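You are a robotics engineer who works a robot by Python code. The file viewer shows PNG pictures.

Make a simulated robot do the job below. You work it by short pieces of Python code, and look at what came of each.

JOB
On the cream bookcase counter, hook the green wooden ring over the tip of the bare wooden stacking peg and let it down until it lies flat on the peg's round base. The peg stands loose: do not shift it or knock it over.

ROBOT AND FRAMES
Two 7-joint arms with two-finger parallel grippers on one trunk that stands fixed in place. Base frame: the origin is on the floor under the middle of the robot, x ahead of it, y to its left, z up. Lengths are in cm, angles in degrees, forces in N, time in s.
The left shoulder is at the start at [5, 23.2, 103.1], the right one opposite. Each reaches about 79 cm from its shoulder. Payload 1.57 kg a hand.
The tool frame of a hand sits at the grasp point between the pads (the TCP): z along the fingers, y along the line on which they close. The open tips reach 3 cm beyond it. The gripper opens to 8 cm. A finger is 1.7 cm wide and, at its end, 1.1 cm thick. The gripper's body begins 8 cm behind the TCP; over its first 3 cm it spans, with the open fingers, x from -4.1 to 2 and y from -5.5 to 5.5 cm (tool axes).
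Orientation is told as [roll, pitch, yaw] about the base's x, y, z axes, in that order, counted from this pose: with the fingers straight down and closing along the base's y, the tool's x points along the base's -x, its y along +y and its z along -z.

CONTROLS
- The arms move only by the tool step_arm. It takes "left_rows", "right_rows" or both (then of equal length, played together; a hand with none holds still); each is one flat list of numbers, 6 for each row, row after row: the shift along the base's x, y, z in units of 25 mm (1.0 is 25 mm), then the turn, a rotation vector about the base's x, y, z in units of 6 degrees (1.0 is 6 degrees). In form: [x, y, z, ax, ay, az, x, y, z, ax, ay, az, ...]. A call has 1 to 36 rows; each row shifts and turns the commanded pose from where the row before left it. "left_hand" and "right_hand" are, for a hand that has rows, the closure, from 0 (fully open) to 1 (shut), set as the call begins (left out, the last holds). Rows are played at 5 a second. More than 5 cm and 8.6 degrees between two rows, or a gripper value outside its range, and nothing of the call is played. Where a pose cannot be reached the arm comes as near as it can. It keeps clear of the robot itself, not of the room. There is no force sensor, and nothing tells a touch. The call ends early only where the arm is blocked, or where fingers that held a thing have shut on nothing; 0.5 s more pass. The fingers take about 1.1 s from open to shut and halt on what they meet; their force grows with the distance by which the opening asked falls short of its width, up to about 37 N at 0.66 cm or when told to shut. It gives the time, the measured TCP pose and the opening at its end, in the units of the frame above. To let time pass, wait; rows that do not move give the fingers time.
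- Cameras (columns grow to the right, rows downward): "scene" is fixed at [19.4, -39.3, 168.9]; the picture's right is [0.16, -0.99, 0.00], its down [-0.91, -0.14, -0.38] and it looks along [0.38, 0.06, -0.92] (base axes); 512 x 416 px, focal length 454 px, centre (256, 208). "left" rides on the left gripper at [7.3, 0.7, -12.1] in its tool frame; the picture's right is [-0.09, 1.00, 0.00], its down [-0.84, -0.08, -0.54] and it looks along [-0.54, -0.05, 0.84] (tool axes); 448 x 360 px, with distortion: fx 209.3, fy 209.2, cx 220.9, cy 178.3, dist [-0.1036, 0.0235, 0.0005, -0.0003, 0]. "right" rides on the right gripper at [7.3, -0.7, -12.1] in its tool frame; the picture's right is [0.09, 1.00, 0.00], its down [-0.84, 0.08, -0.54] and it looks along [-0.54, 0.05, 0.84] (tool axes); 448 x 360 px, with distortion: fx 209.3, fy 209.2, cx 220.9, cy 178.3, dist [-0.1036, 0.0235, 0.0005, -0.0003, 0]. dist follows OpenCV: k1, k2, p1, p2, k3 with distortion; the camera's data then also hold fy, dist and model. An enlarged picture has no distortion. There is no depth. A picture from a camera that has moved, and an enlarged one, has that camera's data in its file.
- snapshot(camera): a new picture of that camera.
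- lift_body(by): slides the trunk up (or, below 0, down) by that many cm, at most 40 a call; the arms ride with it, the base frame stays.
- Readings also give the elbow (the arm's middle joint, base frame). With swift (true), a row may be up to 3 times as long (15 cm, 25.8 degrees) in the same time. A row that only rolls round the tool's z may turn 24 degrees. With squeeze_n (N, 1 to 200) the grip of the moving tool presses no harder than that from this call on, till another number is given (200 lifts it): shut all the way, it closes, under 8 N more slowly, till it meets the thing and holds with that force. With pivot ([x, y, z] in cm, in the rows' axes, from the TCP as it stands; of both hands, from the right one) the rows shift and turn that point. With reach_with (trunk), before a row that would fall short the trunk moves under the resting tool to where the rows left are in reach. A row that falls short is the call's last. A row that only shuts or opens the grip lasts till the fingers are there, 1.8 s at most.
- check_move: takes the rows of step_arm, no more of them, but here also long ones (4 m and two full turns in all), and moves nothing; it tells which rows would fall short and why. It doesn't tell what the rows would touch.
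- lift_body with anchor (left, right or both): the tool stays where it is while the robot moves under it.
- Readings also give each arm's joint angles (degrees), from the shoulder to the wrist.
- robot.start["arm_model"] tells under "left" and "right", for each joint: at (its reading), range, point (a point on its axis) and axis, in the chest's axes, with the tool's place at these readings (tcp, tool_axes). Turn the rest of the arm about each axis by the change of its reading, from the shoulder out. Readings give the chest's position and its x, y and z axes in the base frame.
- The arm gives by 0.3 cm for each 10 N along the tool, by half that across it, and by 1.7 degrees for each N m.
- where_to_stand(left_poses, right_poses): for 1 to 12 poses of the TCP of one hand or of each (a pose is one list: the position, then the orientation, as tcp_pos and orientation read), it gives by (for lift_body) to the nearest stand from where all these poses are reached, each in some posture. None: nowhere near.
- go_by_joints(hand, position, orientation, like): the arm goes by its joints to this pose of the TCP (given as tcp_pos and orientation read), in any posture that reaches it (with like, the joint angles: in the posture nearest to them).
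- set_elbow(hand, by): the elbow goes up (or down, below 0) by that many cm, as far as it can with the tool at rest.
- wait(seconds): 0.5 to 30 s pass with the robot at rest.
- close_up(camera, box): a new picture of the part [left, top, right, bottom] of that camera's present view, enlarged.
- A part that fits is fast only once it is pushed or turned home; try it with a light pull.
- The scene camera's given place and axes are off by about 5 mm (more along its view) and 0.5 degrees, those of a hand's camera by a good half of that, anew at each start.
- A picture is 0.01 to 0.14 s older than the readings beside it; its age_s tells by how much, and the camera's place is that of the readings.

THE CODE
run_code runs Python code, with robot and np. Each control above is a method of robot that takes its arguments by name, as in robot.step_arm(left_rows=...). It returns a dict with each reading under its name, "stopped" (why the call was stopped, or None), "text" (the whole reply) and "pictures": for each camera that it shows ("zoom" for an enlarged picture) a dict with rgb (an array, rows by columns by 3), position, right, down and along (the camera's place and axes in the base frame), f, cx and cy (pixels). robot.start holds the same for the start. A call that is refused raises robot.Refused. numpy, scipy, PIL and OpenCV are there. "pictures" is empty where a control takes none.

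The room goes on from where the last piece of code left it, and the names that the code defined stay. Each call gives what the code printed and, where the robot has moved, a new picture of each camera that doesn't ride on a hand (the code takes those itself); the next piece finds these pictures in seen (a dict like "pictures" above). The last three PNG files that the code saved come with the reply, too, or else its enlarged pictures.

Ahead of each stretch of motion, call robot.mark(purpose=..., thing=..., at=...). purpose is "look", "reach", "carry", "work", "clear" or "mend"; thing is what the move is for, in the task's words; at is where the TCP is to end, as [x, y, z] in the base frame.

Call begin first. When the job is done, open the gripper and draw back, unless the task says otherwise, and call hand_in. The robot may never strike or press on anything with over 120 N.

Request:
begin()

```text
The code runs in /workdir/runs/start0.
t: 0.0
left_tcp_pos: [40.49, -6.87, 109.89]
left_orientation: [-0.1, 0.0, 0.0]
left_grip_width: 7.99
left_joint angles: [122.5, -9.7, -78.8, 50.0, -67.1, 113.4, -112.2]
left_elbow: [29.14, 16.17, 118.74]
right_tcp_pos: [29.65, -31.99, 94.63]
right_orientation: [0.0, 0.0, 0.0]
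right_grip_width: 8.01
right_joint angles: [-0.2, 116.8, 16.3, 127.9, 120.6, -85.3, 40.6]
right_elbow: [6.89, -49.17, 117.04]
trunk travel left (down, up): [-20.0, 24.3]
chest position: [0.0, 0.01, 103.11]
chest axes: [[1.0, 0.0, 0.0], [0.0, 1.0, 0.0], [0.0, 0.0, 1.0]]
at 0 s; pictures: scene
```

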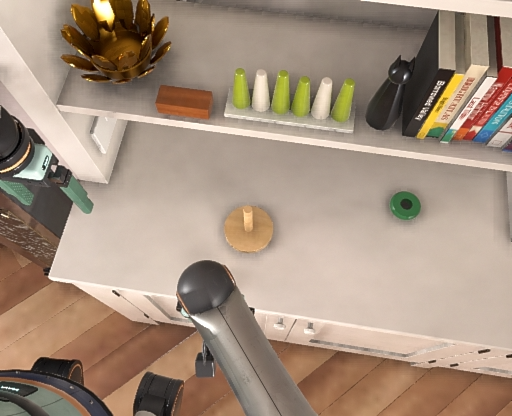

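```python
from PIL import Image
import json
print(robot.start.keys())
print(robot.start['text'])
print(robot.start['arm_model'])
p=robot.start['pictures']['scene']
print({k:v for k,v in p.items() if k!='rgb'})
z1=robot.close_up(camera='scene',box=[210,190,290,265])
z2=robot.close_up(camera='scene',box=[365,170,445,245])
for z in (z1,z2):
    print({k:v for k,v in z['pictures']['zoom'].items() if k!='rgb'}, z['pictures']['zoom']['rgb'].shape)
r=robot.snapshot(camera='right')
print({k:v for k,v in r['pictures']['right'].items() if k!='rgb'})
l=robot.snapshot(camera='left')
Image.fromarray(z1['pictures']['zoom']['rgb']).save('z1.png')
Image.fromarray(z2['pictures']['zoom']['rgb']).save('z2.png')
Image.fromarray(np.hstack([l['pictures']['left']['rgb'],r['pictures']['right']['rgb']])).save('h.png')
```

```text
dict_keys(['stopped', 'text', 't', 'left_tcp_pos', 'left_orientation', 'left_grip_width', 'left_joint angles', 'left_elbow', 'right_tcp_pos', 'right_orientation', 'right_grip_width', 'right_joint angles', 'right_elbow', 'trunk travel left (down, up)', 'chest position', 'chest axes', 'pictures', 'arm_model'])
t: 0.0
left_tcp_pos: [40.49, -6.87, 109.89]
left_orientation: [-0.1, 0.0, 0.0]
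left_grip_width: 7.99
left_joint angles: [122.5, -9.7, -78.8, 50.0, -67.1, 113.4, -112.2]
left_elbow: [29.14, 16.17, 118.74]
right_tcp_pos: [29.65, -31.99, 94.63]
right_orientation: [0.0, 0.0, 0.0]
right_grip_width: 8.01
right_joint angles: [-0.2, 116.8, 16.3, 127.9, 120.6, -85.3, 40.6]
right_elbow: [6.89, -49.17, 117.04]
trunk travel left (down, up): [-20.0, 24.3]
chest position: [0.0, 0.01, 103.11]
chest axes: [[1.0, 0.0, 0.0], [0.0, 1.0, 0.0], [0.0, 0.0, 1.0]]
{'left': {'at': [122.46, -9.71, -78.82, 50.04, -67.08, 113.39, -112.22], 'range': [[-66.0, 170.0], [-23.0, 147.0], [-147.0, 147.0], [2.0, 144.0], [-164.0, 164.0], [-115.0, 115.0], [-172.0, 172.0]], 'point': [[5.0, 16.77, 0.0], [5.0, 23.21, 0.0], [12.35, 21.72, 4.67], [29.01, 16.31, 15.73], [33.76, 9.55, 20.06], [40.5, -6.92, 27.76], [40.49, -6.92, 22.26]], 'axis': [[0.0, -1.0, 0.0], [-0.5366, 0.0, 0.8438], [-0.8317, 0.1686, -0.529], [0.4989, -0.1912, -0.8453], [-0.3474, 0.8495, -0.3971], [0.9256, 0.3785, -0.0001], [0.0001, 0.0001, 1.0]], 'slides': [False, False, False, False, False, False, False], 'tcp': [40.49, -6.92, 6.76], 'tool_axes': [[-1.0, -0.0003, 0.0001], [-0.0003, 1.0, -0.0001], [-0.0001, -0.0001, -1.0]]}, 'right': {'at': [-0.23, 116.8, 16.33, 127.95, 120.61, -85.27, 40.59], 'range': [[-66.0, 170.0], [-23.0, 147.0], [-147.0, 147.0], [2.0, 144.0], [-164.0, 164.0], [-115.0, 115.0], [-172.0, 172.0]], 'point': [[5.0, -16.77, 0.0], [5.0, -23.21, 0.0], [5.02, -31.09, 3.98], [6.97, -49.24, 13.77], [15.06, -44.58, 14.04], [29.72, -32.0, 12.44], [29.72, -32.0, 6.94]], 'axis': [[0.0, -1.0, 0.0], [-1.0, 0.0, 0.004], [0.0018, -0.8926, 0.4509], [-0.2777, 0.4327, 0.8577], [0.7564, 0.6489, -0.0824], [0.6511, -0.759, 0.0], [0.0, 0.0, -1.0]], 'slides': [False, False, False, False, False, False, False], 'tcp': [29.72, -32.0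, -8.56], 'tool_axes': [[-1.0, -0.0005, 0.0], [-0.0005, 1.0, 0.0], [0.0, 0.0, -1.0]]}}
{'position': array([ 19.4, -39.3, 168.9]), 'right': array([ 0.1557, -0.9878,  0.    ]), 'down': array([-0.9118, -0.1437, -0.3846]), 'along': array([ 0.3799,  0.0599, -0.9231]), 'f': 454.5, 'cx': 256.0, 'cy': 208.0, 'age_s': 0.119}
{'position': array([ 19.4, -39.3, 168.9]), 'right': array([ 0.1557, -0.9878,  0.    ]), 'down': array([-0.9118, -0.1437, -0.3846]), 'along': array([ 0.3799,  0.0599, -0.9231]), 'f': 2521.0, 'cx': 289.3, 'cy': 99.8, 'age_s': 0.119} (416, 512, 3)
{'position': array([ 19.4, -39.3, 168.9]), 'right': array([ 0.1557, -0.9878,  0.    ]), 'down': array([-0.9118, -0.1437, -0.3846]), 'along': array([ 0.3799,  0.0599, -0.9231]), 'f': 2521.0, 'cx': -570.5, 'cy': 210.8, 'age_s': 0.119} (416, 512, 3)
{'position': array([ 22.45, -32.61, 106.6 ]), 'right': array([-9.170e-02,  9.958e-01, -8.000e-04]), 'down': array([0.8366, 0.0775, 0.5423]), 'along': array([ 0.5401,  0.0491, -0.8402]), 'f': 209.3, 'cx': 220.9, 'cy': 178.3, 'fy': 209.2, 'dist': array([-0.1036,  0.0235,  0.0005, -0.0003,  0.    ]), 'model': 'radial', 'age_s': 0.107}
at 0 s; pictures: z1.png, z2.png, h.png
```

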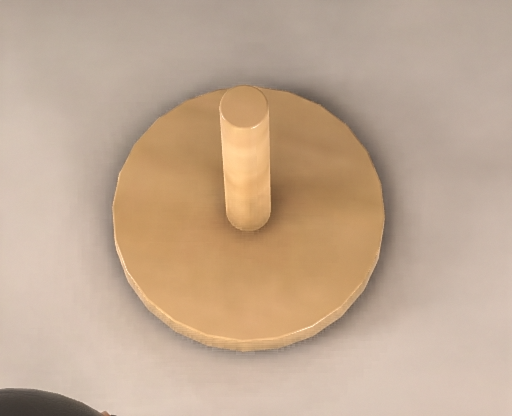

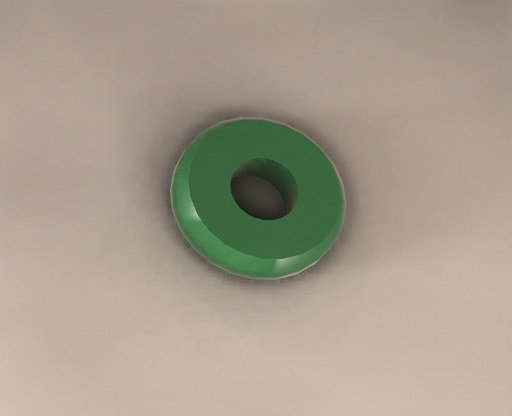

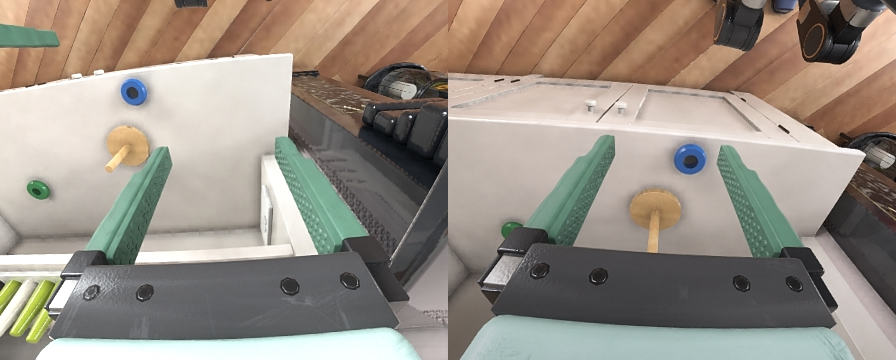

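```python
import cv2
def ray(p,u,v):
    if 'dist' in p:
        K=np.array([[p['f'],0,p['cx']],[0,p['fy'],p['cy']],[0,0,1]])
        x,y=cv2.undistortPoints(np.array([[[u,v]]],float),K,np.array(p['dist']))[0,0]
    else:
        x=(u-p['cx'])/p['f']; y=(v-p['cy'])/p.get('fy',p['f'])
    d=p['right']*x+p['down']*y+p['along']
    return np.array(p['position'],float), d/np.linalg.norm(d)
def proj(p,P):
    P=np.atleast_2d(P)-p['position']
    c=np.stack([P@p['right'],P@p['down'],P@p['along']],1)
    if 'dist' in p:
        K=np.array([[p['f'],0,p['cx']],[0,p['fy'],p['cy']],[0,0,1]])
        return cv2.projectPoints(c,np.zeros(3),np.zeros(3),K,np.array(p['dist']))[0][:,0]
    return np.stack([c[:,0]/c[:,2]*p['f']+p['cx'],c[:,1]/c[:,2]*p.get('fy',p['f'])+p['cy']],1)
def tri(rays):
    A=np.zeros((3,3));b=np.zeros(3)
    for o,d in rays:
        M=np.eye(3)-np.outer(d,d);A+=M;b+=M@o
    X=np.linalg.solve(A,b)
    return X,[np.linalg.norm(np.cross(X-o,d)) for o,d in rays]
def onz(p,u,v,z):
    o,d=ray(p,u,v);return o+d*(z-o[2])/d[2]
def zoom(cam,box,name=None):
    p=robot.close_up(camera=cam,box=box)['pictures']['zoom']
    if name: Image.fromarray(p['rgb']).save(name)
    return p
Zs_peg=z1['pictures']['zoom'];Zs_ring=z2['pictures']['zoom']
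L0=l['pictures']['left'];R0=r['pictures']['right'];S0=robot.start['pictures']['scene']
Zl_peg=zoom('left',[85,115,165,185],'a.png')
Zl_ring=zoom('left',[10,165,70,215],'b.png')
Zr_peg=zoom('right',[160,175,260,260],'c.png')
print(Zl_peg['rgb'].shape)
```

```text
(358, 448, 3)
at 0 s; pictures: a.png, b.png, c.png
```

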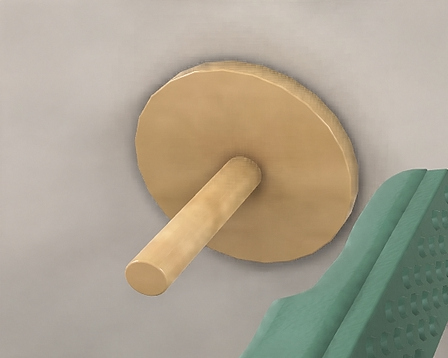

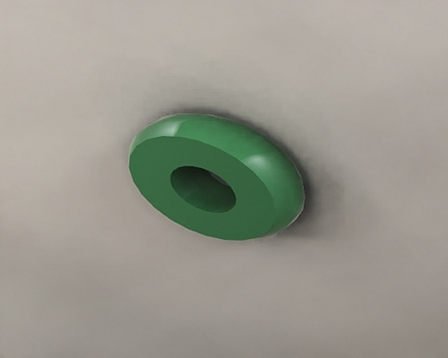

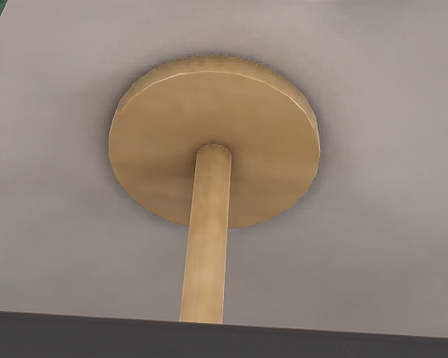

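```python
tip,e=tri([ray(Zs_peg,244,106),ray(Zl_peg,146,278)]);print('tip',tip,e)
bs,e=tri([ray(Zs_peg,248.5,212),ray(Zl_peg,243,166),ray(Zr_peg,214,150)]);print('base',bs,e)
bs2,e=tri([ray(Zl_peg,243,166),ray(Zr_peg,214,150)]);print('base',bs2,e)
rg,e=tri([ray(Zs_ring,264.5,188.5),ray(Zl_ring,203,189)]);print('ring',rg,e)
def sz(p,P,px): return px*((P-p['position'])@p['along'])/p['f']
print('peg d',sz(Zs_peg,tip,48),sz(Zs_peg,bs,45),'base d',sz(Zs_peg,bs,271))
print('hole',sz(Zs_ring,rg,68),'top',sz(Zs_ring,rg,152),'outer',sz(Zs_ring,rg,174))
Image.fromarray(cv2.resize(L0['rgb'],None,fx=2.5,fy=2.5,interpolation=cv2.INTER_CUBIC)).save('a.png')
Image.fromarray(cv2.resize(R0['rgb'],None,fx=2.5,fy=2.5,interpolation=cv2.INTER_CUBIC)).save('b.png')
Image.fromarray(cv2.resize(S0['rgb'],None,fx=2.5,fy=2.5,interpolation=cv2.INTER_CUBIC)).save('c.png')
```

```text
tip [ 53.25457472 -32.29970537  84.4015063 ] [np.float64(0.3969101306828775), np.float64(0.3969101306828729)]
base [ 53.26138837 -32.54915479  72.64031957] [np.float64(0.6798767230094825), np.float64(0.42370968095174316), np.float64(0.29394601851296226)]
base [ 52.90993591 -32.71525313  72.62772555] [np.float64(0.0869856752735892), np.float64(0.08698567527358202)]
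ring [ 64.4739115  -66.8587536   73.67200144] [np.float64(0.39912088192861794), np.float64(0.3991208819286247)]
peg d 1.7380004147620431 1.8229485375667966 base d 10.978201192902263
hole 2.788452482203392 top 6.233011430807582 outer 7.135157822108678
at 0 s; pictures: a.png, b.png, c.png
```

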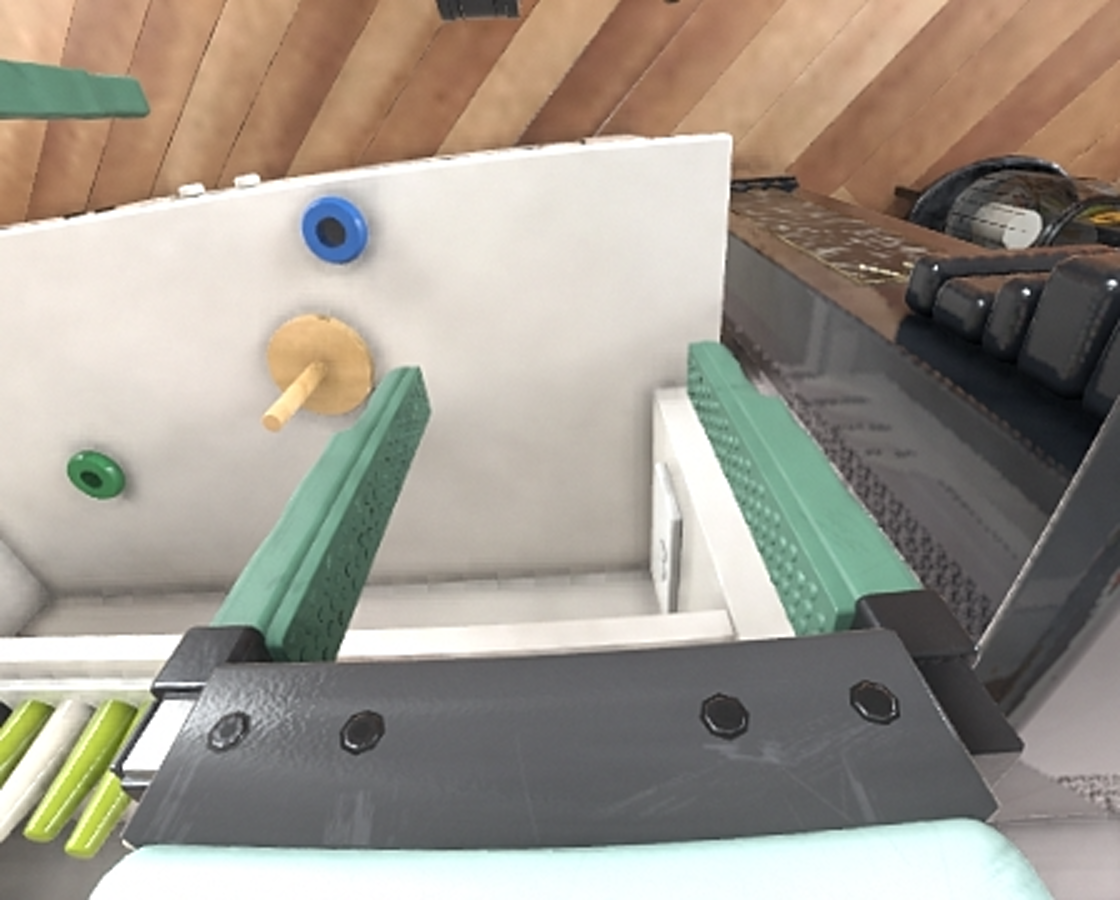

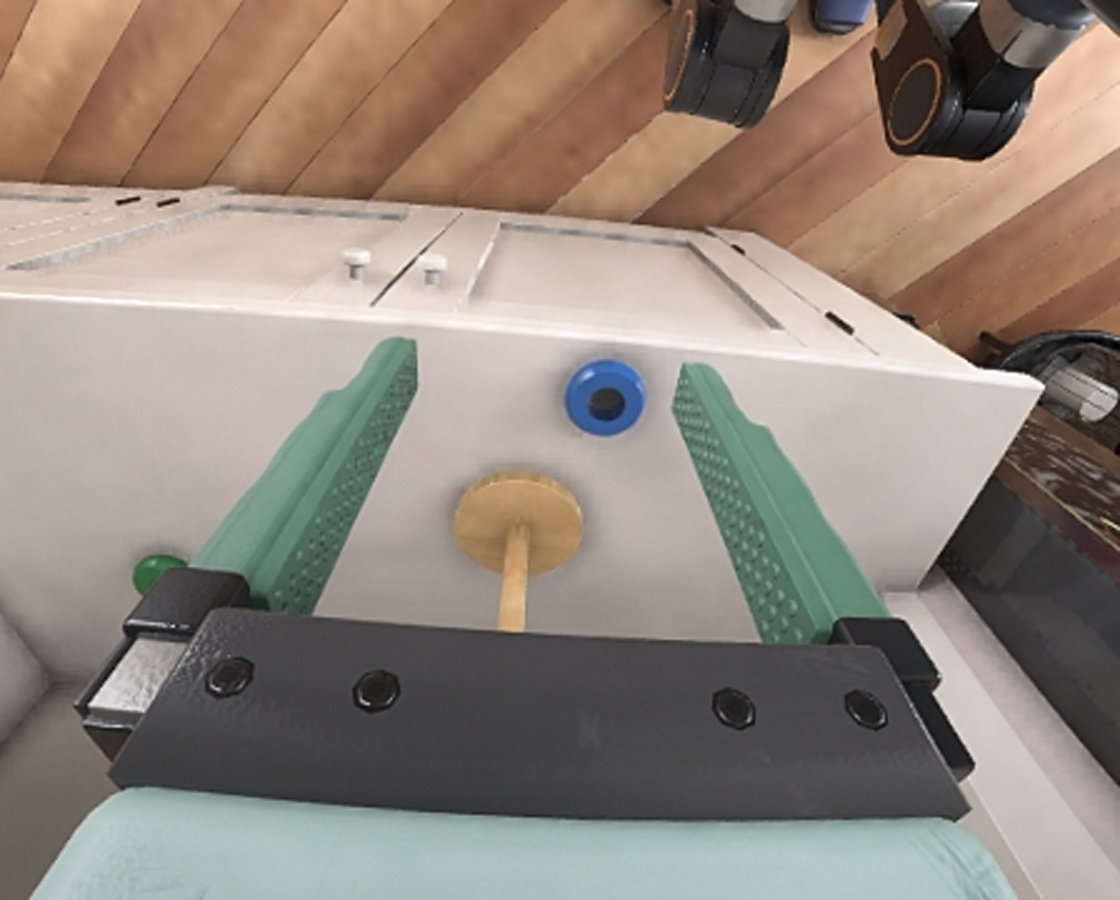

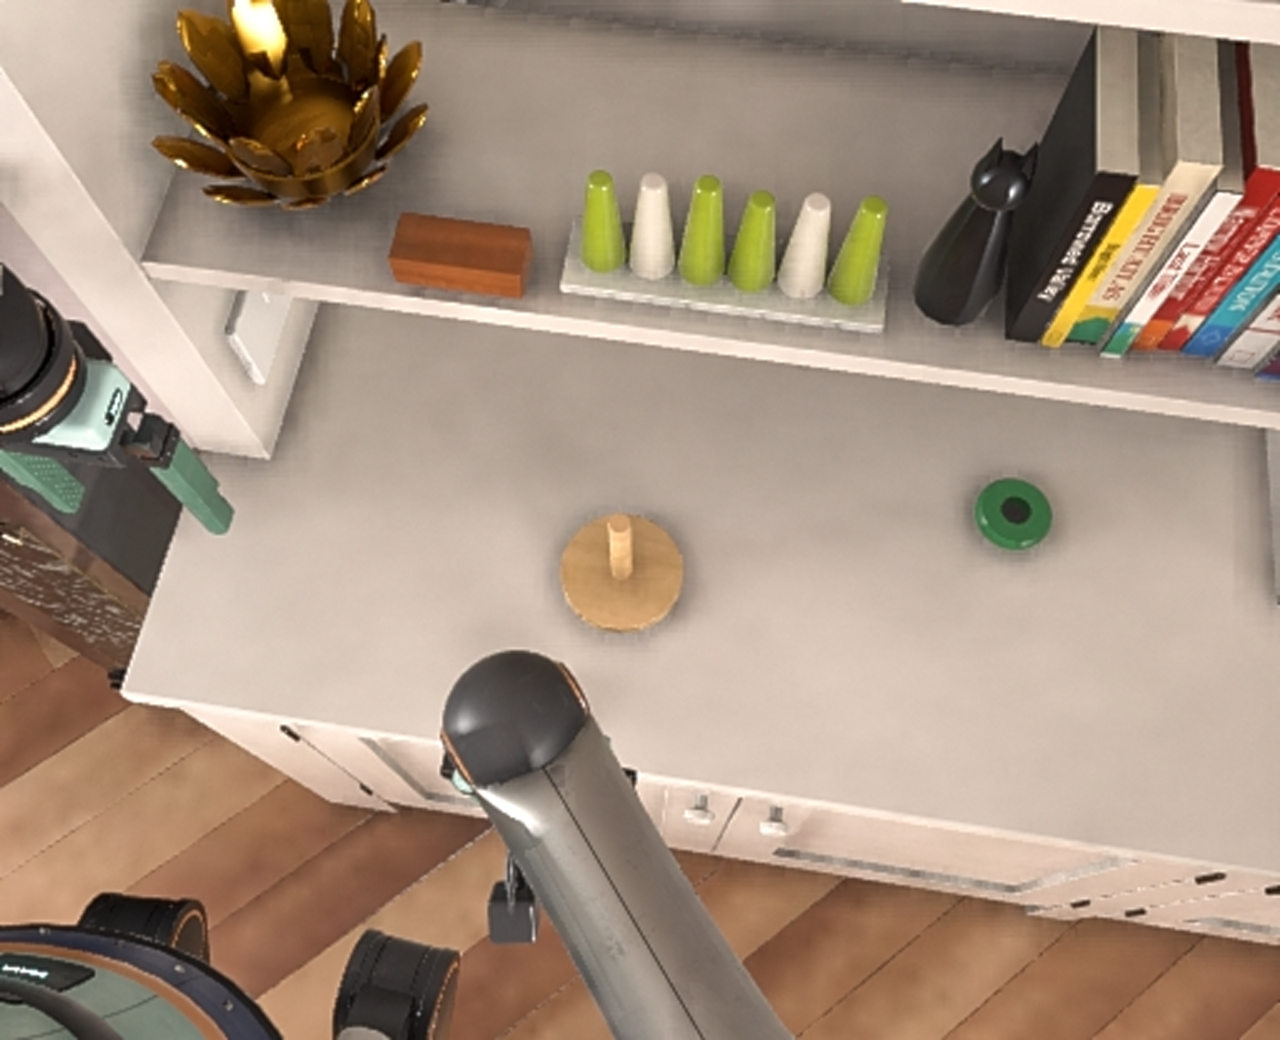

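```python
np.set_printoptions(precision=2,suppress=True)
zc=71.3
for n,(u,v) in dict(cornerL=(122,692),edgeR=(1279,866),panelL=(270,458),panelLb=(320,305),panelR=(1276,602),panelRb=(1268,430)).items():
    print(n,onz(S0,u/2.5,v/2.5,zc))
for n,(u,v) in dict(cornerL=(730,135),edge=(0,233),panelL=(655,392),panelLb=(648,570),backR=(50,597),pR=(0,545),blue=(333,230)).items():
    print('L',n,onz(L0,u/2.5,v/2.5,zc))
print(tri([ray(S0,122/2.5,692/2.5),ray(L0,730/2.5,135/2.5),ray(R0,1042/2.5,383/2.5)]))
print('blue',tri([ray(L0,330/2.5,232/2.5),ray(R0,606/2.5,403/2.5)]))
A=zoom('left',[240,140,340,270],'a.png')
B=zoom('scene',[30,80,160,190],'b.png')
C=zoom('left',[0,200,140,350],'c.png')
```

```text
cornerL [36.4   9.28 71.3 ]
edgeR [ 37.21 -89.91  71.3 ]
panelL [60.4   2.83 71.3 ]
panelLb [77.77  2.63 71.3 ]
panelR [ 60.59 -90.97  71.3 ]
panelRb [ 78.24 -91.2   71.3 ]
L cornerL [35.3   8.97 71.3 ]
L edge [ 35.6  -61.78  71.3 ]
L panelL [59.88  2.54 71.3 ]
L panelLb [87.36  2.08 71.3 ]
L backR [ 87.2  -91.74  71.3 ]
L pR [ 75.83 -92.36  71.3 ]
L blue [ 39.92 -27.53  71.3 ]
(array([35.84,  9.27, 70.7 ]), [np.float64(0.6876666936621614), np.float64(0.5294463329274897), np.float64(0.21482765752201696)])
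blue (array([ 39.85, -27.1 ,  73.2 ]), [np.float64(0.053829430717857764), np.float64(0.053829430717867326)])
at 0 s; pictures: a.png, b.png, c.png
```

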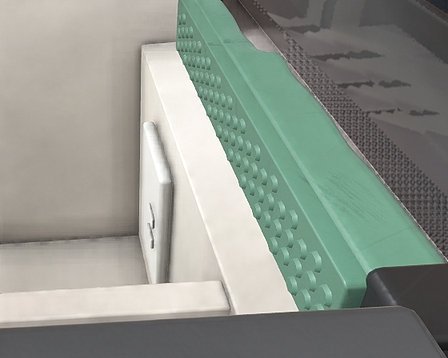

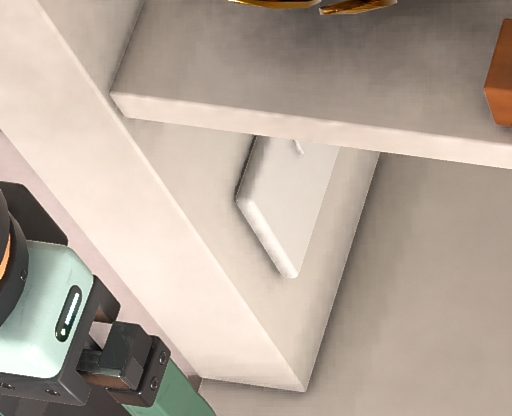

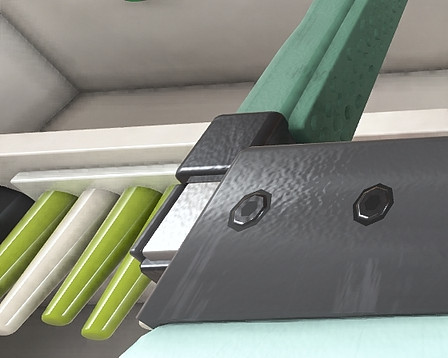

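```python
print('shelf bottom',tri([ray(A,221,281),ray(B,126,117)]))
print('shelf top',tri([ray(A,231,308),ray(B,111,94)]))
print('panel foot',tri([ray(A,142,45),ray(B,305,391)]))
from scipy.spatial.transform import Rotation as Rot
R_0=np.array([[-1,0,0],[0,1,0],[0,0,-1.]])
def Rm(o): return Rot.from_euler('xyz',o,degrees=True).as_matrix()@R_0
def Ori(R): return Rot.from_matrix(R@R_0.T).as_euler('xyz',degrees=True)
print(Rm([0,-40,-20]))
for pit in (-35,-40,-45):
  for yaw in (0,-20,-35):
    w=robot.where_to_stand(right_poses=[[63,-66.5,73.8,0,pit,yaw],[52,-32.5,90,0,pit,yaw],[52,-32.5,75.3,0,pit,yaw]])
    print(pit,yaw,w['text'])
```

```text
shelf bottom (array([ 60.72,   2.56, 100.32]), [np.float64(0.13777734472505485), np.float64(0.13777734472504335)])
shelf top (array([ 60.76,   2.58, 102.15]), [np.float64(0.09796102574149289), np.float64(0.09796102574149353)])
panel foot (array([59.99,  2.65, 71.24]), [np.float64(0.37890512621559724), np.float64(0.3789051262155899)])
[[-0.72  0.34  0.6 ]
 [ 0.26  0.94 -0.22]
 [-0.64  0.   -0.77]]
-35 0 by: None
-35 -20 by: None
-35 -35 by: None
-40 0 by: None
-40 -20 by: None
-40 -35 by: None
-45 0 by: None
-45 -20 by: None
-45 -35 by: None
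at 0 s; pictures: scene
```

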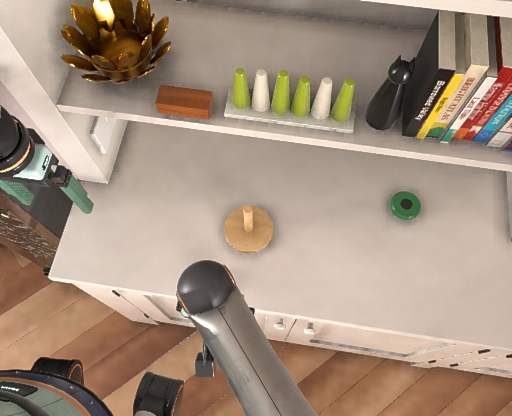

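```python
F1=zoom('left',[0,5,80,65],'a.png')
F2=zoom('right',[110,120,200,220],'b.png')
F3=zoom('right',[245,125,335,225],'c.png')
for pit in (50,55,60,65):
  for o in ([0,-pit,-36],[0,pit,144]):
    w=robot.where_to_stand(right_poses=[[63,-66,73.8]+o])
    print(o,w['text'])
am=robot.start['arm_model']['right']
def fk(q,full=False):
    R=np.eye(3);t=np.zeros(3);pts=[]
    for i in range(7):
        a=np.array(am['axis'][i]);a=a/np.linalg.norm(a);p0=np.array(am['point'][i])
        pts.append(R@p0+t)
        Ri=Rot.from_rotvec(a*np.radians(q[i]-am['at'][i])).as_matrix()
        t=R@(p0-Ri@p0)+t;R=R@Ri
    P=R@np.array(am['tcp'])+t;T=R@np.array(am['tool_axes']).T
    return (P,T,np.array(pts)) if full else (P,T)
from scipy.optimize import least_squares
lo,hi=np.array(am['range']).T
def ik(P,T,q0,cz):
    def f(q):
        p_,t_=fk(q)
        return np.r_[p_+[0,0,cz]-P,Rot.from_matrix(t_@T.T).as_rotvec()*30,(q-q0)*0.002]
    s=least_squares(f,np.clip(q0,lo+.01,hi-.01),bounds=(lo,hi));return s.x,np.linalg.norm(s.fun[:6])
rng=np.random.default_rng(0)
for name,P,o in (('ring',[63,-66,73.8],[0,60,144]),('pegtop',[51.3,-32.5,89],[0,60,180]),('pegbot',[51.3,-32.5,75.2],[0,60,180])):
    print(name)
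    for k in range(10):
        q0=np.array(am['at'])+rng.normal(0,[30,30,30,30,60,60,90])
        q,e=ik(np.array(P),Rm(o),q0,93)
        if e<0.1: print(q.round(0),fk(q,True)[2][3]+[0,0,93])
```

```text
[0, -50, -36] by: None
[0, 50, 144] by: None
[0, -55, -36] by: None
[0, 55, 144] by: None
[0, -60, -36] by: -10.0
[0, 60, 144] by: -10.0
[0, -65, -36] by: -10.0
[0, 65, 144] by: -10.0
ring
[ 54.  26.  32.  48.  -6. -45. 172.] [ 27.07 -36.92  78.99]
[  65.   58.  -62.   48.   38.  -34. -135.] [ 20.98 -47.2   86.68]
[  57.   54.  -41.   48.   32.  -38. -144.] [ 21.17 -46.29  84.23]
[ 54.  26.  32.  48.  -5. -45. 172.] [ 27.06 -36.92  78.99]
[ 54.  26.  32.  48.  -6. -45. 172.] [ 27.06 -36.92  78.99]
[  56.   54.  -39.   48.   31.  -38. -145.] [ 21.21 -46.18  84.01]
pegtop
[ -25.  110.   31.  125.   53.  -47. -111.] [ 11.15 -50.58 102.17]
[ -27.  109.   33.  125.   53.  -48. -112.] [ 11.21 -50.72 101.7 ]
[-11. 147.  -3. 125.  22. -20. -53.] [ 11.47 -39.34 116.85]
[  60.   74.  -42.  125.   50.  -68. -131.] [ 13.89 -51.14  89.53]
[  41.    9.   16.  125.   14. -108.  172.] [ 25.45 -28.18  72.31]
[-10. 145.  -2. 125.  27. -21. -59.] [ 11.3  -40.29 116.23]
[-11. 147.  -3. 125.  22. -20. -53.] [ 11.47 -39.34 116.85]
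pegbot
[  14.   60.  -16.  125.   26.  -59. -136.] [ 10.45 -48.4   78.62]
[-47. 115.  23. 125.  11. -42. -75.] [ 15.72 -49.66 100.52]
[ 20.  -8.  25. 125.  11. -85. 155.] [ 16.51 -20.15  65.99]
[  16.   64.  -20.  125.   26.  -57. -131.] [ 10.62 -49.34  80.48]
[  14.   61.  -16.  125.   26.  -59. -135.] [ 10.47 -48.57  78.92]
[ 14.   8.  16. 125.  17. -81. 172.] [ 13.69 -28.05  65.21]
[-55. 109.  33. 125.  14. -43. -84.] [ 14.7  -50.66  97.85]
[ 14.   8.  16. 125.  17. -81. 172.] [ 13.7  -28.05  65.21]
at 0 s; pictures: scene, a.png, b.png, c.png
```

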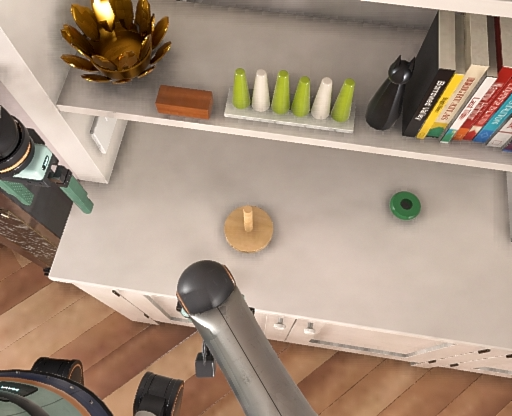

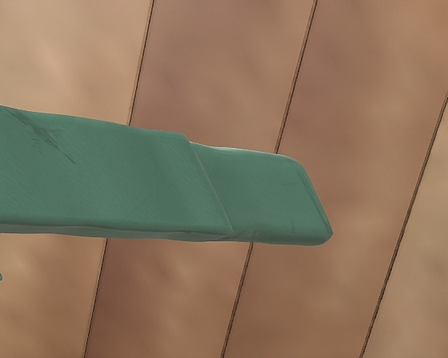

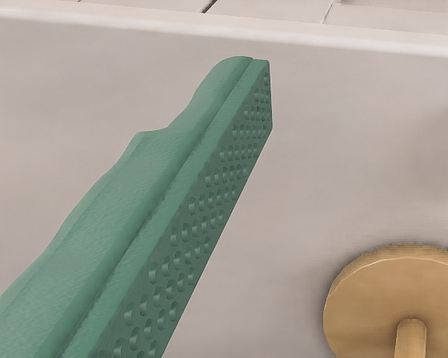

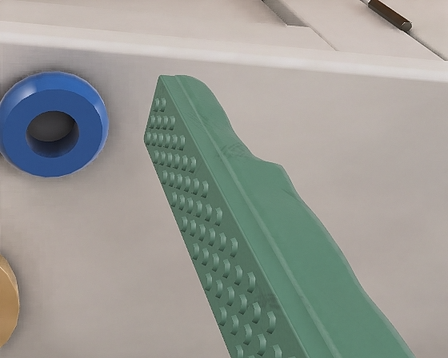

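```python
st=robot.start
def tool(st): return np.array(st['right_tcp_pos'],float),Rm(st['right_orientation'])
P0,T0=tool(st)
def on_tool_y(p,u,v,y,P,T):
    o,d=ray(p,u,v);o=T.T@(o-P);d=T.T@d
    return o+d*(y-o[1])/d[1]
for p,y,pts in ((F2,-4,[(268,60),(272,127),(160,357),(62,357)]),(F3,4,[(160,75),(144,141),(228,357),(318,357)])):
    for u,v in pts: print(on_tool_y(p,u,v,y,P0,T0))
from scipy.spatial.transform import Slerp
def rows_from(poses):
    out=[]
    for (p0,t0),(p1,t1) in zip(poses[:-1],poses[1:]):
        out+=list((p1-p0)/2.5)+list(Rot.from_matrix(t1@t0.T).as_rotvec(degrees=True)/6)
    return [float(x) for x in out]
def Th(head,tilt,roll):
    return Rm([0,-tilt,head])@Rot.from_euler('z',roll,degrees=True).as_matrix()
print(Ori(Th(-36,60,180)))
def simq(poses,q,cz):
    qs=[]
    for P,T in poses:
        q,e=ik(P,T,q,cz);qs.append(np.r_[q,e,fk(q,True)[2][3]+[0,0,cz],fk(q,True)[2][5]+[0,0,cz]])
    return np.array(qs)
np.set_printoptions(linewidth=200)
for sgn in (1,-1):
    n=30
    Pe=np.array([56,-61,83.])
    poses=[(P0+(Pe-P0)*s,Th(-36*s,60*s,sgn*180*s)) for s in np.linspace(0,1,n+1)]
    print(simq(poses,np.array(st['right_joint angles']),103.1)[::3].round(0))
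    print(robot.check_move(right_rows=rows_from(poses))['text'])
```

```text
[ 1.44 -4.    2.04]
[-0.1  -4.    2.08]
[-0.1  -4.   -4.86]
[ 1.86 -4.   -6.85]
[1.07 4.   2.91]
[-0.6   4.    2.89]
[-0.65  4.   -3.94]
[ 1.26  4.   -5.8 ]
[  0.  60. 144.]
[[  0. 117.  16. 128. 121. -85.  41.   0.   7. -49. 117.  30. -32. 116.]
 [  5. 114.   8. 126. 113. -81.  58.   0.   6. -50. 116.  30. -35. 114.]
 [  9. 113.  -0. 124. 106. -75.  76.   0.   5. -50. 115.  31. -37. 113.]
 [ 10. 112.  -7. 121.  99. -68.  95.   0.   5. -51. 114.  31. -39. 111.]
 [ 10. 111. -10. 118.  92. -62. 115.   0.   5. -51. 113.  32. -41. 109.]
 [  7. 107. -11. 115.  82. -57. 137.   0.   6. -51. 112.  33. -43. 107.]
 [  3. 101.  -9. 111.  71. -56. 159.   0.   7. -52. 109.  34. -45. 105.]
 [  8.  81.  -4. 106.  54. -66. 172.   0.   8. -52.  99.  35. -46. 102.]
 [ 15.  53.  10. 100.  32. -76. 172.   0.  11. -47.  87.  37. -48.  99.]
 [ 24.  33.  21.  92.  13. -72. 172.   0.  17. -40.  82.  39. -49.  97.]
 [ 35.  16.  37.  82.  -3. -60. 172.   0.  22. -33.  81.  41. -50.  94.]]
every row is in reach
[[   0.  117.   16.  128.  121.  -85.   41.    0.    7.  -49.  117.   30.  -32.  116.]
 [   2.  109.   13.  126.  110.  -86.   24.    0.    7.  -51.  113.   30.  -35.  114.]
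 [   6.  102.    8.  124.  100.  -86.    6.    0.    6.  -52.  110.   31.  -37.  113.]
 [  15.   97.   -1.  121.   90.  -84.  -12.    0.    6.  -52.  107.   31.  -39.  111.]
 [  19.   99.  -12.  118.   85.  -74.  -29.    0.    6.  -52.  108.   32.  -41.  109.]
 [  17.   98.  -15.  115.   77.  -67.  -45.    0.    6.  -52.  107.   33.  -43.  107.]
 [  14.   94.  -14.  111.   68.  -63.  -60.    0.    6.  -53.  105.   34.  -45.  105.]
 [  15.   86.  -14.  106.   56.  -62.  -77.    0.    8.  -53.  101.   35.  -46.  102.]
 [  20.   79.  -19.  100.   45.  -59.  -93.    0.    9.  -52.   98.   37.  -48.   99.]
 [  25.   74.  -24.   92.   35.  -54. -109.    0.   11.  -51.   96.   39.  -49.   97.]
 [  31.   68.  -30.   82.   24.  -49. -122.    0.   13.  -50.   94.   41.  -50.   94.]]
every row is in reach
at 0 s; pictures: scene
```

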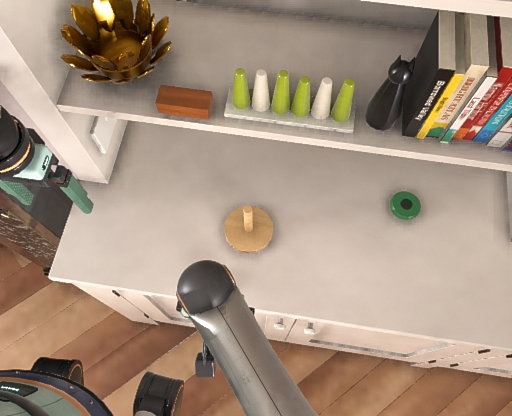

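```python
def ease(n,ramp=0.2):
    t=(np.arange(n)+.5)/n
    v=np.minimum(1,np.minimum(t,1-t)/ramp)
    return np.r_[0,np.cumsum(v)/v.sum()]
def hv(a): return np.array([np.cos(np.radians(a)),np.sin(np.radians(a)),0])
Cr=np.array([64.2,-66.9,72.2])
Ppre=Cr-hv(-36)*5.5+[0,0,6.3]
robot.mark(purpose='reach',thing='green wooden ring',at=[float(x) for x in Ppre])
st=robot.lift_body(by=-10)
print(st['text'])
P0,T0=tool(st)
poses=[(P0+(Ppre-P0)*s+np.array([0,0,1.5*np.sin(np.pi*s)]),Th(-36*s,60*s,-180*s)) for s in ease(28)]
rows=rows_from(poses)
print(np.linalg.norm(np.reshape(rows,(-1,6))[:,3:],axis=1).max()*6)
c=robot.check_move(right_rows=rows);print(c['text'])
if 'every row is in reach' in c['text']:
    st=robot.step_arm(right_rows=rows,right_hand=0)
    print(st['text'])
    cmd=poses[-1]
    R1=robot.snapshot(camera='right')['pictures']['right']
    Image.fromarray(cv2.resize(R1['rgb'],None,fx=2,fy=2,interpolation=cv2.INTER_CUBIC)).save('a.png')
```

```text
t: 1.8
left_tcp_pos: [40.55, -6.94, 99.84]
left_orientation: [-0.1, 0.0, 0.0]
left_grip_width: 7.99
left_joint angles: [122.4, -9.7, -78.8, 50.2, -67.1, 113.3, -112.1]
left_elbow: [28.86, 16.1, 108.86]
right_tcp_pos: [29.85, -32.02, 84.65]
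right_orientation: [0.0, 0.0, 0.0]
right_grip_width: 8.01
right_joint angles: [-0.2, 116.7, 16.4, 128.0, 120.6, -85.3, 40.7]
right_elbow: [7.04, -49.21, 107.02]
trunk travel left (down, up): [-10.0, 34.3]
chest position: [0.06, -0.0, 93.19]
chest axes: [[1.0, 0.0, 0.0], [0.0, 1.0, 0.0], [0.0, 0.0, 1.0]]
7.5885809457506
every row is in reach
t: 7.9
left_tcp_pos: [40.53, -6.84, 99.81]
left_orientation: [-0.1, 0.0, 0.0]
left_grip_width: 7.99
left_joint angles: [122.4, -9.6, -78.8, 50.3, -67.1, 113.3, -112.1]
left_elbow: [29.09, 16.26, 108.85]
right_tcp_pos: [59.55, -63.75, 78.31]
right_orientation: [-0.1, 59.9, 144.0]
right_grip_width: 8.01
right_joint angles: [-53.9, 124.7, 15.6, 69.2, 47.6, -22.6, -86.0]
right_elbow: [20.13, -47.08, 101.66]
right joints allow a turn about the tool's z of: [270.0, -170.0]
trunk travel left (down, up): [-10.0, 34.3]
chest position: [0.06, -0.0, 93.19]
chest axes: [[1.0, 0.0, 0.0], [0.0, 1.0, 0.0], [0.0, 0.0, 1.0]]
at 8 s; pictures: scene, a.png
```

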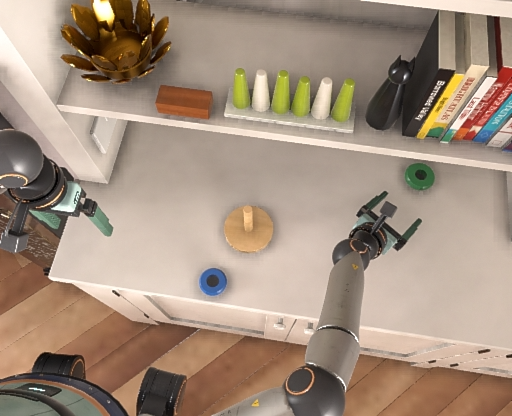

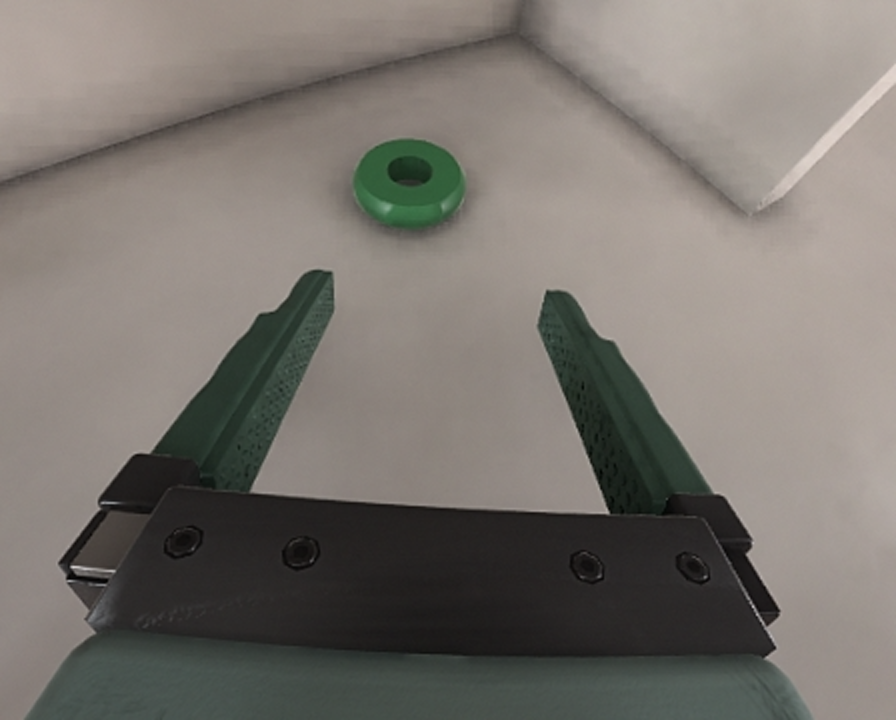

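```python
Zs_ring2=zoom('scene',[376,142,462,212],'a.png')
Zr_ring2=zoom('right',[165,60,245,124],'b.png')
Zl_ring2=zoom('left',[0,170,90,242],'c.png')
S1=seen['scene']
print(onz(S1,420,175,73.2))
```

```text
[ 73.1  -69.89  73.2 ]
at 8 s; pictures: a.png, b.png, c.png
```

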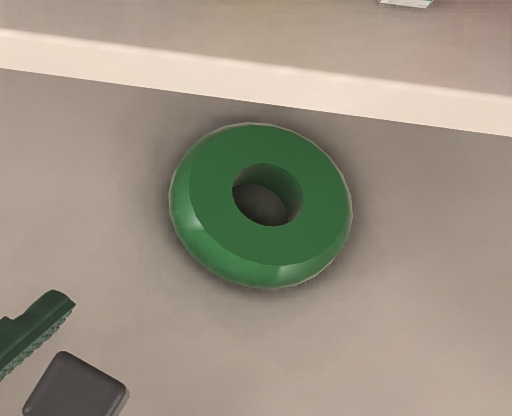

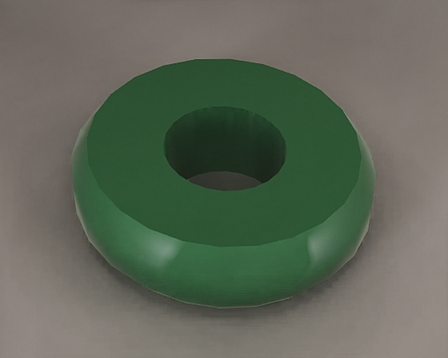

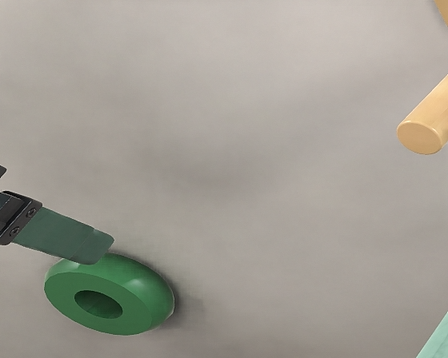

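```python
print(tri([ray(Zs_ring2,267.5,194.5),ray(Zr_ring2,225,147),ray(Zl_ring2,99,304)]))
print(tri([ray(Zr_ring2,225,147),ray(Zl_ring2,99,304)]))
def circ(pts):
    pts=np.array(pts)[:,:2]
    s=least_squares(lambda x:np.linalg.norm(pts-x[:2],axis=1)-x[2],np.r_[pts.mean(0),1.])
    return s.x,np.abs(s.fun).max()
for z in (72.8,73.2,73.6):
    print(z,'hand hole',circ([onz(Zr_ring2,u,v,z) for u,v in [(164,147),(286,149),(223,106),(227,191)]]),'top',circ([onz(Zr_ring2,u,v,z) for u,v in [(87,148),(361,155),(220,59),(225,246)]]))
    print(z,'scene hole',circ([onz(Zs_ring2,u,v,z) for u,v in [(232,191),(303,198),(263,163),(272,226)]]),'top',circ([onz(Zs_ring2,u,v,z) for u,v in [(189,187),(346,202),(257,125),(277,265)]]))
P0,T0=tool(st)
hd=-34.5
for tilt in (70,75,80):
  for d in (74,75,76,77,78):
    Pt=np.array([5,-23.2,0])+hv(hd)*d+[0,0,74]
    c=robot.check_move(right_rows=rows_from([(P0,T0),(Pt,Th(hd,tilt,180))]))
    w=robot.where_to_stand(right_poses=[[float(x) for x in np.r_[Pt,Ori(Th(hd,tilt,180))]]])
    print(tilt,d,Pt,c['text'],'|',w['text'])
```

```text
(array([ 72.53, -70.18,  73.46]), [np.float64(0.5111411478786864), np.float64(0.14937224210714287), np.float64(0.5511253308658742)])
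(array([ 72.19, -70.17,  73.5 ]), [np.float64(0.3068914922375322), np.float64(0.3068914922375371)])
72.8 hand hole (array([ 73.36, -70.78,   1.46]), np.float64(0.009634857558587617)) top (array([ 73.35, -70.79,   3.23]), np.float64(0.01287100625086568))
72.8 scene hole (array([ 73.43, -70.23,   1.4 ]), np.float64(0.0005548258174403742)) top (array([ 73.44, -70.23,   3.1 ]), np.float64(0.008726605300088064))
73.2 hand hole (array([ 72.93, -70.52,   1.42]), np.float64(0.0094197937874263)) top (array([ 72.93, -70.52,   3.16]), np.float64(0.01258370700274769))
73.2 scene hole (array([ 73.21, -70.1 ,   1.39]), np.float64(0.0005525164491371193)) top (array([ 73.21, -70.1 ,   3.09]), np.float64(0.008690282286131001))
73.6 hand hole (array([ 72.51, -70.26,   1.39]), np.float64(0.009204730014167994)) top (array([ 72.51, -70.26,   3.08]), np.float64(0.01229640776301455))
73.6 scene hole (array([ 72.98, -69.97,   1.39]), np.float64(0.0005502070807645865)) top (array([ 72.99, -69.97,   3.08]), np.float64(0.008653959271459843))
70 74 [ 65.99 -65.11  74.  ] right hand would fall short: row 1 (row 1: joint 1 at its end (1 is at the shoulder); short by 3.6 cm and 5.0 degrees; another posture of the arm reaches the last pose; with reach_with the robot looks for a place from which the rows are in reach) | by: None
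70 75 [ 66.81 -65.68  74.  ] right hand would fall short: row 1 (row 1: joint 1 at its end (1 is at the shoulder); short by 4.2 cm and 5.0 degrees; another posture of the arm reaches the last pose; with reach_with the robot looks for a place from which the rows are in reach) | by: None
70 76 [ 67.63 -66.25  74.  ] right hand would fall short: row 1 (row 1: joint 1 at its end (1 is at the shoulder); short by 5.4 cm and 6.0 degrees; another posture of the arm reaches the last pose; with reach_with the robot looks for a place from which the rows are in reach) | by: None
70 77 [ 68.46 -66.81  74.  ] right hand would fall short: row 1 (row 1: joint 1 at its end (1 is at the shoulder); short by 6.2 cm and 6.0 degrees; the last pose is in reach with the trunk moved by -5.0 cm; with reach_with the robot looks for a place from which the rows are in reach) | by: None
70 78 [ 69.28 -67.38  74.  ] right hand would fall short: row 1 (row 1: joint 1 at its end (1 is at the shoulder); short by 7.0 cm and 6.0 degrees; no clear posture reaches the last pose from here; with reach_with the robot looks for a place from which the rows are in reach) | by: None
75 74 [ 65.99 -65.11  74.  ] right hand would fall short: row 1 (row 1: joint 1 at its end (1 is at the shoulder); short by 3.7 cm and 7.0 degrees; another posture of the arm reaches the last pose; with reach_with the robot looks for a place from which the rows are in reach) | by: None
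75 75 [ 66.81 -65.68  74.  ] right hand would fall short: row 1 (row 1: joint 1 at its end (1 is at the shoulder); short by 4.7 cm and 9.0 degrees; another posture of the arm reaches the last pose; with reach_with the robot looks for a place from which the rows are in reach) | by: None
75 76 [ 67.63 -66.25  74.  ] right hand would fall short: row 1 (row 1: joint 1 at its end (1 is at the shoulder); short by 5.5 cm and 9.0 degrees; another posture of the arm reaches the last pose; with reach_with the robot looks for a place from which the rows are in reach) | by: None
75 77 [ 68.46 -66.81  74.  ] right hand would fall short: row 1 (row 1: joint 1 at its end (1 is at the shoulder); short by 6.3 cm and 9.0 degrees; the last pose is in reach with the trunk moved by -5.0 cm; with reach_with the robot looks for a place from which the rows are in reach) | by: None
75 78 [ 69.28 -67.38  74.  ] right hand would fall short: row 1 (row 1: joint 1 at its end (1 is at the shoulder); short by 7.1 cm and 9.0 degrees; no clear posture reaches the last pose from here; with reach_with the robot looks for a place from which the rows are in reach) | by: None
80 74 [ 65.99 -65.11  74.  ] right hand would fall short: row 1 (row 1: joint 1 at its end (1 is at the shoulder); short by 4.0 cm and 10.0 degrees; another posture of the arm reaches the last pose; with reach_with the robot looks for a place from which the rows are in reach) | by: None
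80 75 [ 66.81 -65.68  74.  ] right hand would fall short: row 1 (row 1: joint 1 at its end (1 is at the shoulder); short by 4.6 cm and 11.0 degrees; another posture of the arm reaches the last pose; with reach_with the robot looks for a place from which the rows are in reach) | by: None
80 76 [ 67.63 -66.25  74.  ] right hand would fall short: row 1 (row 1: joint 1 at its end (1 is at the shoulder); short by 5.8 cm and 13.0 degrees; another posture of the arm reaches the last pose; with reach_with the robot looks for a place from which the rows are in reach) | by: None
80 77 [ 68.46 -66.81  74.  ] right hand would fall short: row 1 (row 1: joint 1 at its end (1 is at the shoulder); short by 6.5 cm and 13.0 degrees; the last pose is in reach with the trunk moved by -5.0 cm; with reach_with the robot looks for a place from which the rows are in reach) | by: None
80 78 [ 69.28 -67.38  74.  ] right hand would fall short: row 1 (row 1: joint 1 at its end (1 is at the shoulder); short by 7.2 cm and 13.0 degrees; the last pose is in reach with the trunk moved by -5.0 cm; with reach_with the robot looks for a place from which the rows are in reach) | by: None
at 8 s; pictures: scene
```

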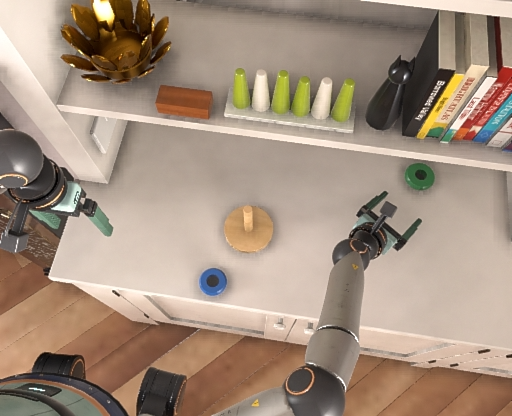

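```python
qc=np.array(st['right_joint angles'])
print(fk(qc)[0]+st['chest position'],st['right_tcp_pos'])
for j4 in (2,8,15,20,25,30,35,40):
    q=qc.copy();q[3]=j4;pts=fk(q,True)[2];print(j4,np.linalg.norm(pts[5]-pts[1]))
# ring thickness and outer radius
Ct=np.array([72.55,-70.28,73.56])
for u,v in [(222,171),(190,180),(262,181)]:
    print([ (z,round(np.linalg.norm((onz(Zr_ring2,u,v,z)-Ct)[:2]),2)) for z in (71.1,71.3,71.5,71.7)])
print([np.linalg.norm((onz(Zr_ring2,u,v,72.45)-Ct)[:2]) for u,v in [(72,178),(375,186)]])
cz=93.19
def jpath(qa,qb,n=10):
    out=[]
    for s in np.linspace(0,1,n+1):
        P,T,pts=fk(qa+(qb-qa)*s,True);out.append(np.r_[P+[0,0,cz],T[:,2],pts[5]+[0,0,cz],pts[3]+[0,0,cz]])
    return np.array(out)
Sh=np.array([5.06,-23.21,0]);hd=-34.9
Pt=Sh+hv(hd)*68+[0,0,88.5]
for q0 in ([60,58,-70,70,40,-34,-130],[50,55,-40,70,30,-40,-140],[45,45,-10,70,10,-45,-160],[90,55,-90,70,60,-34,-130]):
    q,e=ik(Pt,Th(hd,75,180),np.array(q0,float),cz);print(q,e);print(jpath(qc,q,6))
```

```text
[ 59.68 -63.64  78.44] [59.55, -63.75, 78.31]
2 58.01193354148993
8 58.089196444412366
15 57.978163974377125
20 57.76641624611158
25 57.444736197870945
30 57.01373666215915
35 56.47423875368909
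40 55.82727032150689
[(71.1, np.float64(2.18)), (71.3, np.float64(1.94)), (71.5, np.float64(1.7)), (71.7, np.float64(1.46))]
[(71.1, np.float64(2.0)), (71.3, np.float64(1.79)), (71.5, np.float64(1.58)), (71.7, np.float64(1.38))]
[(71.1, np.float64(2.11)), (71.3, np.float64(1.9)), (71.5, np.float64(1.69)), (71.7, np.float64(1.49))]
[np.float64(3.565958351370769), np.float64(3.613818454421412)]
[  69.3    70.95  -60.29   77.28   22.25  -45.   -118.59] 0.0005585878797294281
[[ 59.62 -63.64  78.44   0.7   -0.51  -0.5   44.9  -53.01  89.    20.03 -47.11 101.77]
 [ 52.44 -73.19  85.3    0.64  -0.66  -0.4   39.   -59.36  93.6   13.75 -49.69 102.85]
 [ 45.93 -78.54  86.17   0.57  -0.74  -0.36  33.92 -63.1   93.81   8.74 -51.5  100.73]
 [ 43.57 -79.56  83.4    0.55  -0.74  -0.38  32.04 -63.92  91.37   6.39 -52.48  96.67]
 [ 46.51 -76.61  80.82   0.59  -0.7   -0.39  34.1  -61.84  89.11   7.26 -52.63  92.45]
 [ 53.3  -70.47  81.93   0.68  -0.63  -0.36  38.95 -57.17  89.56  10.86 -51.94  89.85]
 [ 60.83 -62.12  88.5    0.79  -0.55  -0.26  44.19 -50.51  93.94  15.87 -50.48  90.14]]
[  52.24   64.86  -33.11   77.28   19.19  -48.22 -130.28] 0.00041544835959123234
[[ 59.62 -63.64  78.44   0.7   -0.51  -0.5   44.9  -53.01  89.    20.03 -47.11 101.77]
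 [ 53.38 -72.23  84.75   0.65  -0.64  -0.4   39.62 -58.77  93.14  14.01 -49.85 102.15]
 [ 47.75 -77.19  86.02   0.6   -0.71  -0.36  35.14 -62.18  93.57   9.27 -51.69  99.65]
 [ 45.53 -78.36  84.13   0.58  -0.73  -0.36  33.36 -63.03  91.72   7.   -52.58  95.31]
 [ 47.8  -75.94  82.09   0.61  -0.7   -0.37  34.95 -61.25  89.84   7.77 -52.48  90.64]
 [ 53.71 -70.33  82.91   0.69  -0.64  -0.34  39.2  -56.98  90.12  11.32 -51.41  87.2 ]
 [ 60.83 -62.12  88.5    0.79  -0.55  -0.26  44.19 -50.51  93.94  16.69 -49.4   86.25]]
[  42.63   47.96   -2.01   77.28   11.21  -53.08 -153.09] 0.00026190958373445026
[[ 59.62 -63.64  78.44   0.7   -0.51  -0.5   44.9  -53.01  89.    20.03 -47.11 101.77]
 [ 53.65 -72.04  84.64   0.67  -0.63  -0.39  39.6  -58.79  92.89  13.52 -50.37 101.  ]
 [ 48.27 -76.92  85.95   0.62  -0.7   -0.34  35.18 -62.16  93.14   8.68 -52.23  97.11]
 [ 46.13 -78.13  84.2    0.6   -0.72  -0.34  33.45 -62.94  91.24   6.81 -52.61  91.36]
 [ 48.27 -75.8   82.26   0.63  -0.7   -0.34  35.06 -61.13  89.41   8.45 -51.49  85.48]
 [ 53.93 -70.29  83.04   0.7   -0.64  -0.32  39.26 -56.88  89.83  13.2  -48.92  81.24]
 [ 60.83 -62.12  88.5    0.79  -0.55  -0.26  44.19 -50.51  93.94  19.86 -45.03  80.  ]]
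[  88.85   72.75  -87.02   77.27   23.93  -42.43 -109.91] 0.001114064167608696
[[ 59.62 -63.64  78.44   0.7   -0.51  -0.5   44.9  -53.01  89.    20.03 -47.11 101.77]
 [ 51.12 -74.46  85.77   0.62  -0.68  -0.39  38.05 -60.23  93.98  13.19 -49.69 103.33]
 [ 43.49 -80.17  85.72   0.54  -0.76  -0.37  32.18 -64.3   93.55   7.78 -51.5  101.12]
 [ 41.26 -80.68  81.54   0.52  -0.75  -0.41  30.41 -64.89  90.12   5.55 -52.49  96.84]
 [ 45.38 -76.81  78.37   0.57  -0.7   -0.43  33.32 -62.2   87.44   6.93 -52.66  92.82]
 [ 53.28 -70.04  80.27   0.68  -0.62  -0.39  38.96 -57.02  88.44  10.96 -52.05  91.18]
 [ 60.83 -62.12  88.5    0.79  -0.55  -0.26  44.19 -50.51  93.94  15.63 -50.74  93.09]]
at 8 s; pictures: none, as the robot has not moved
```

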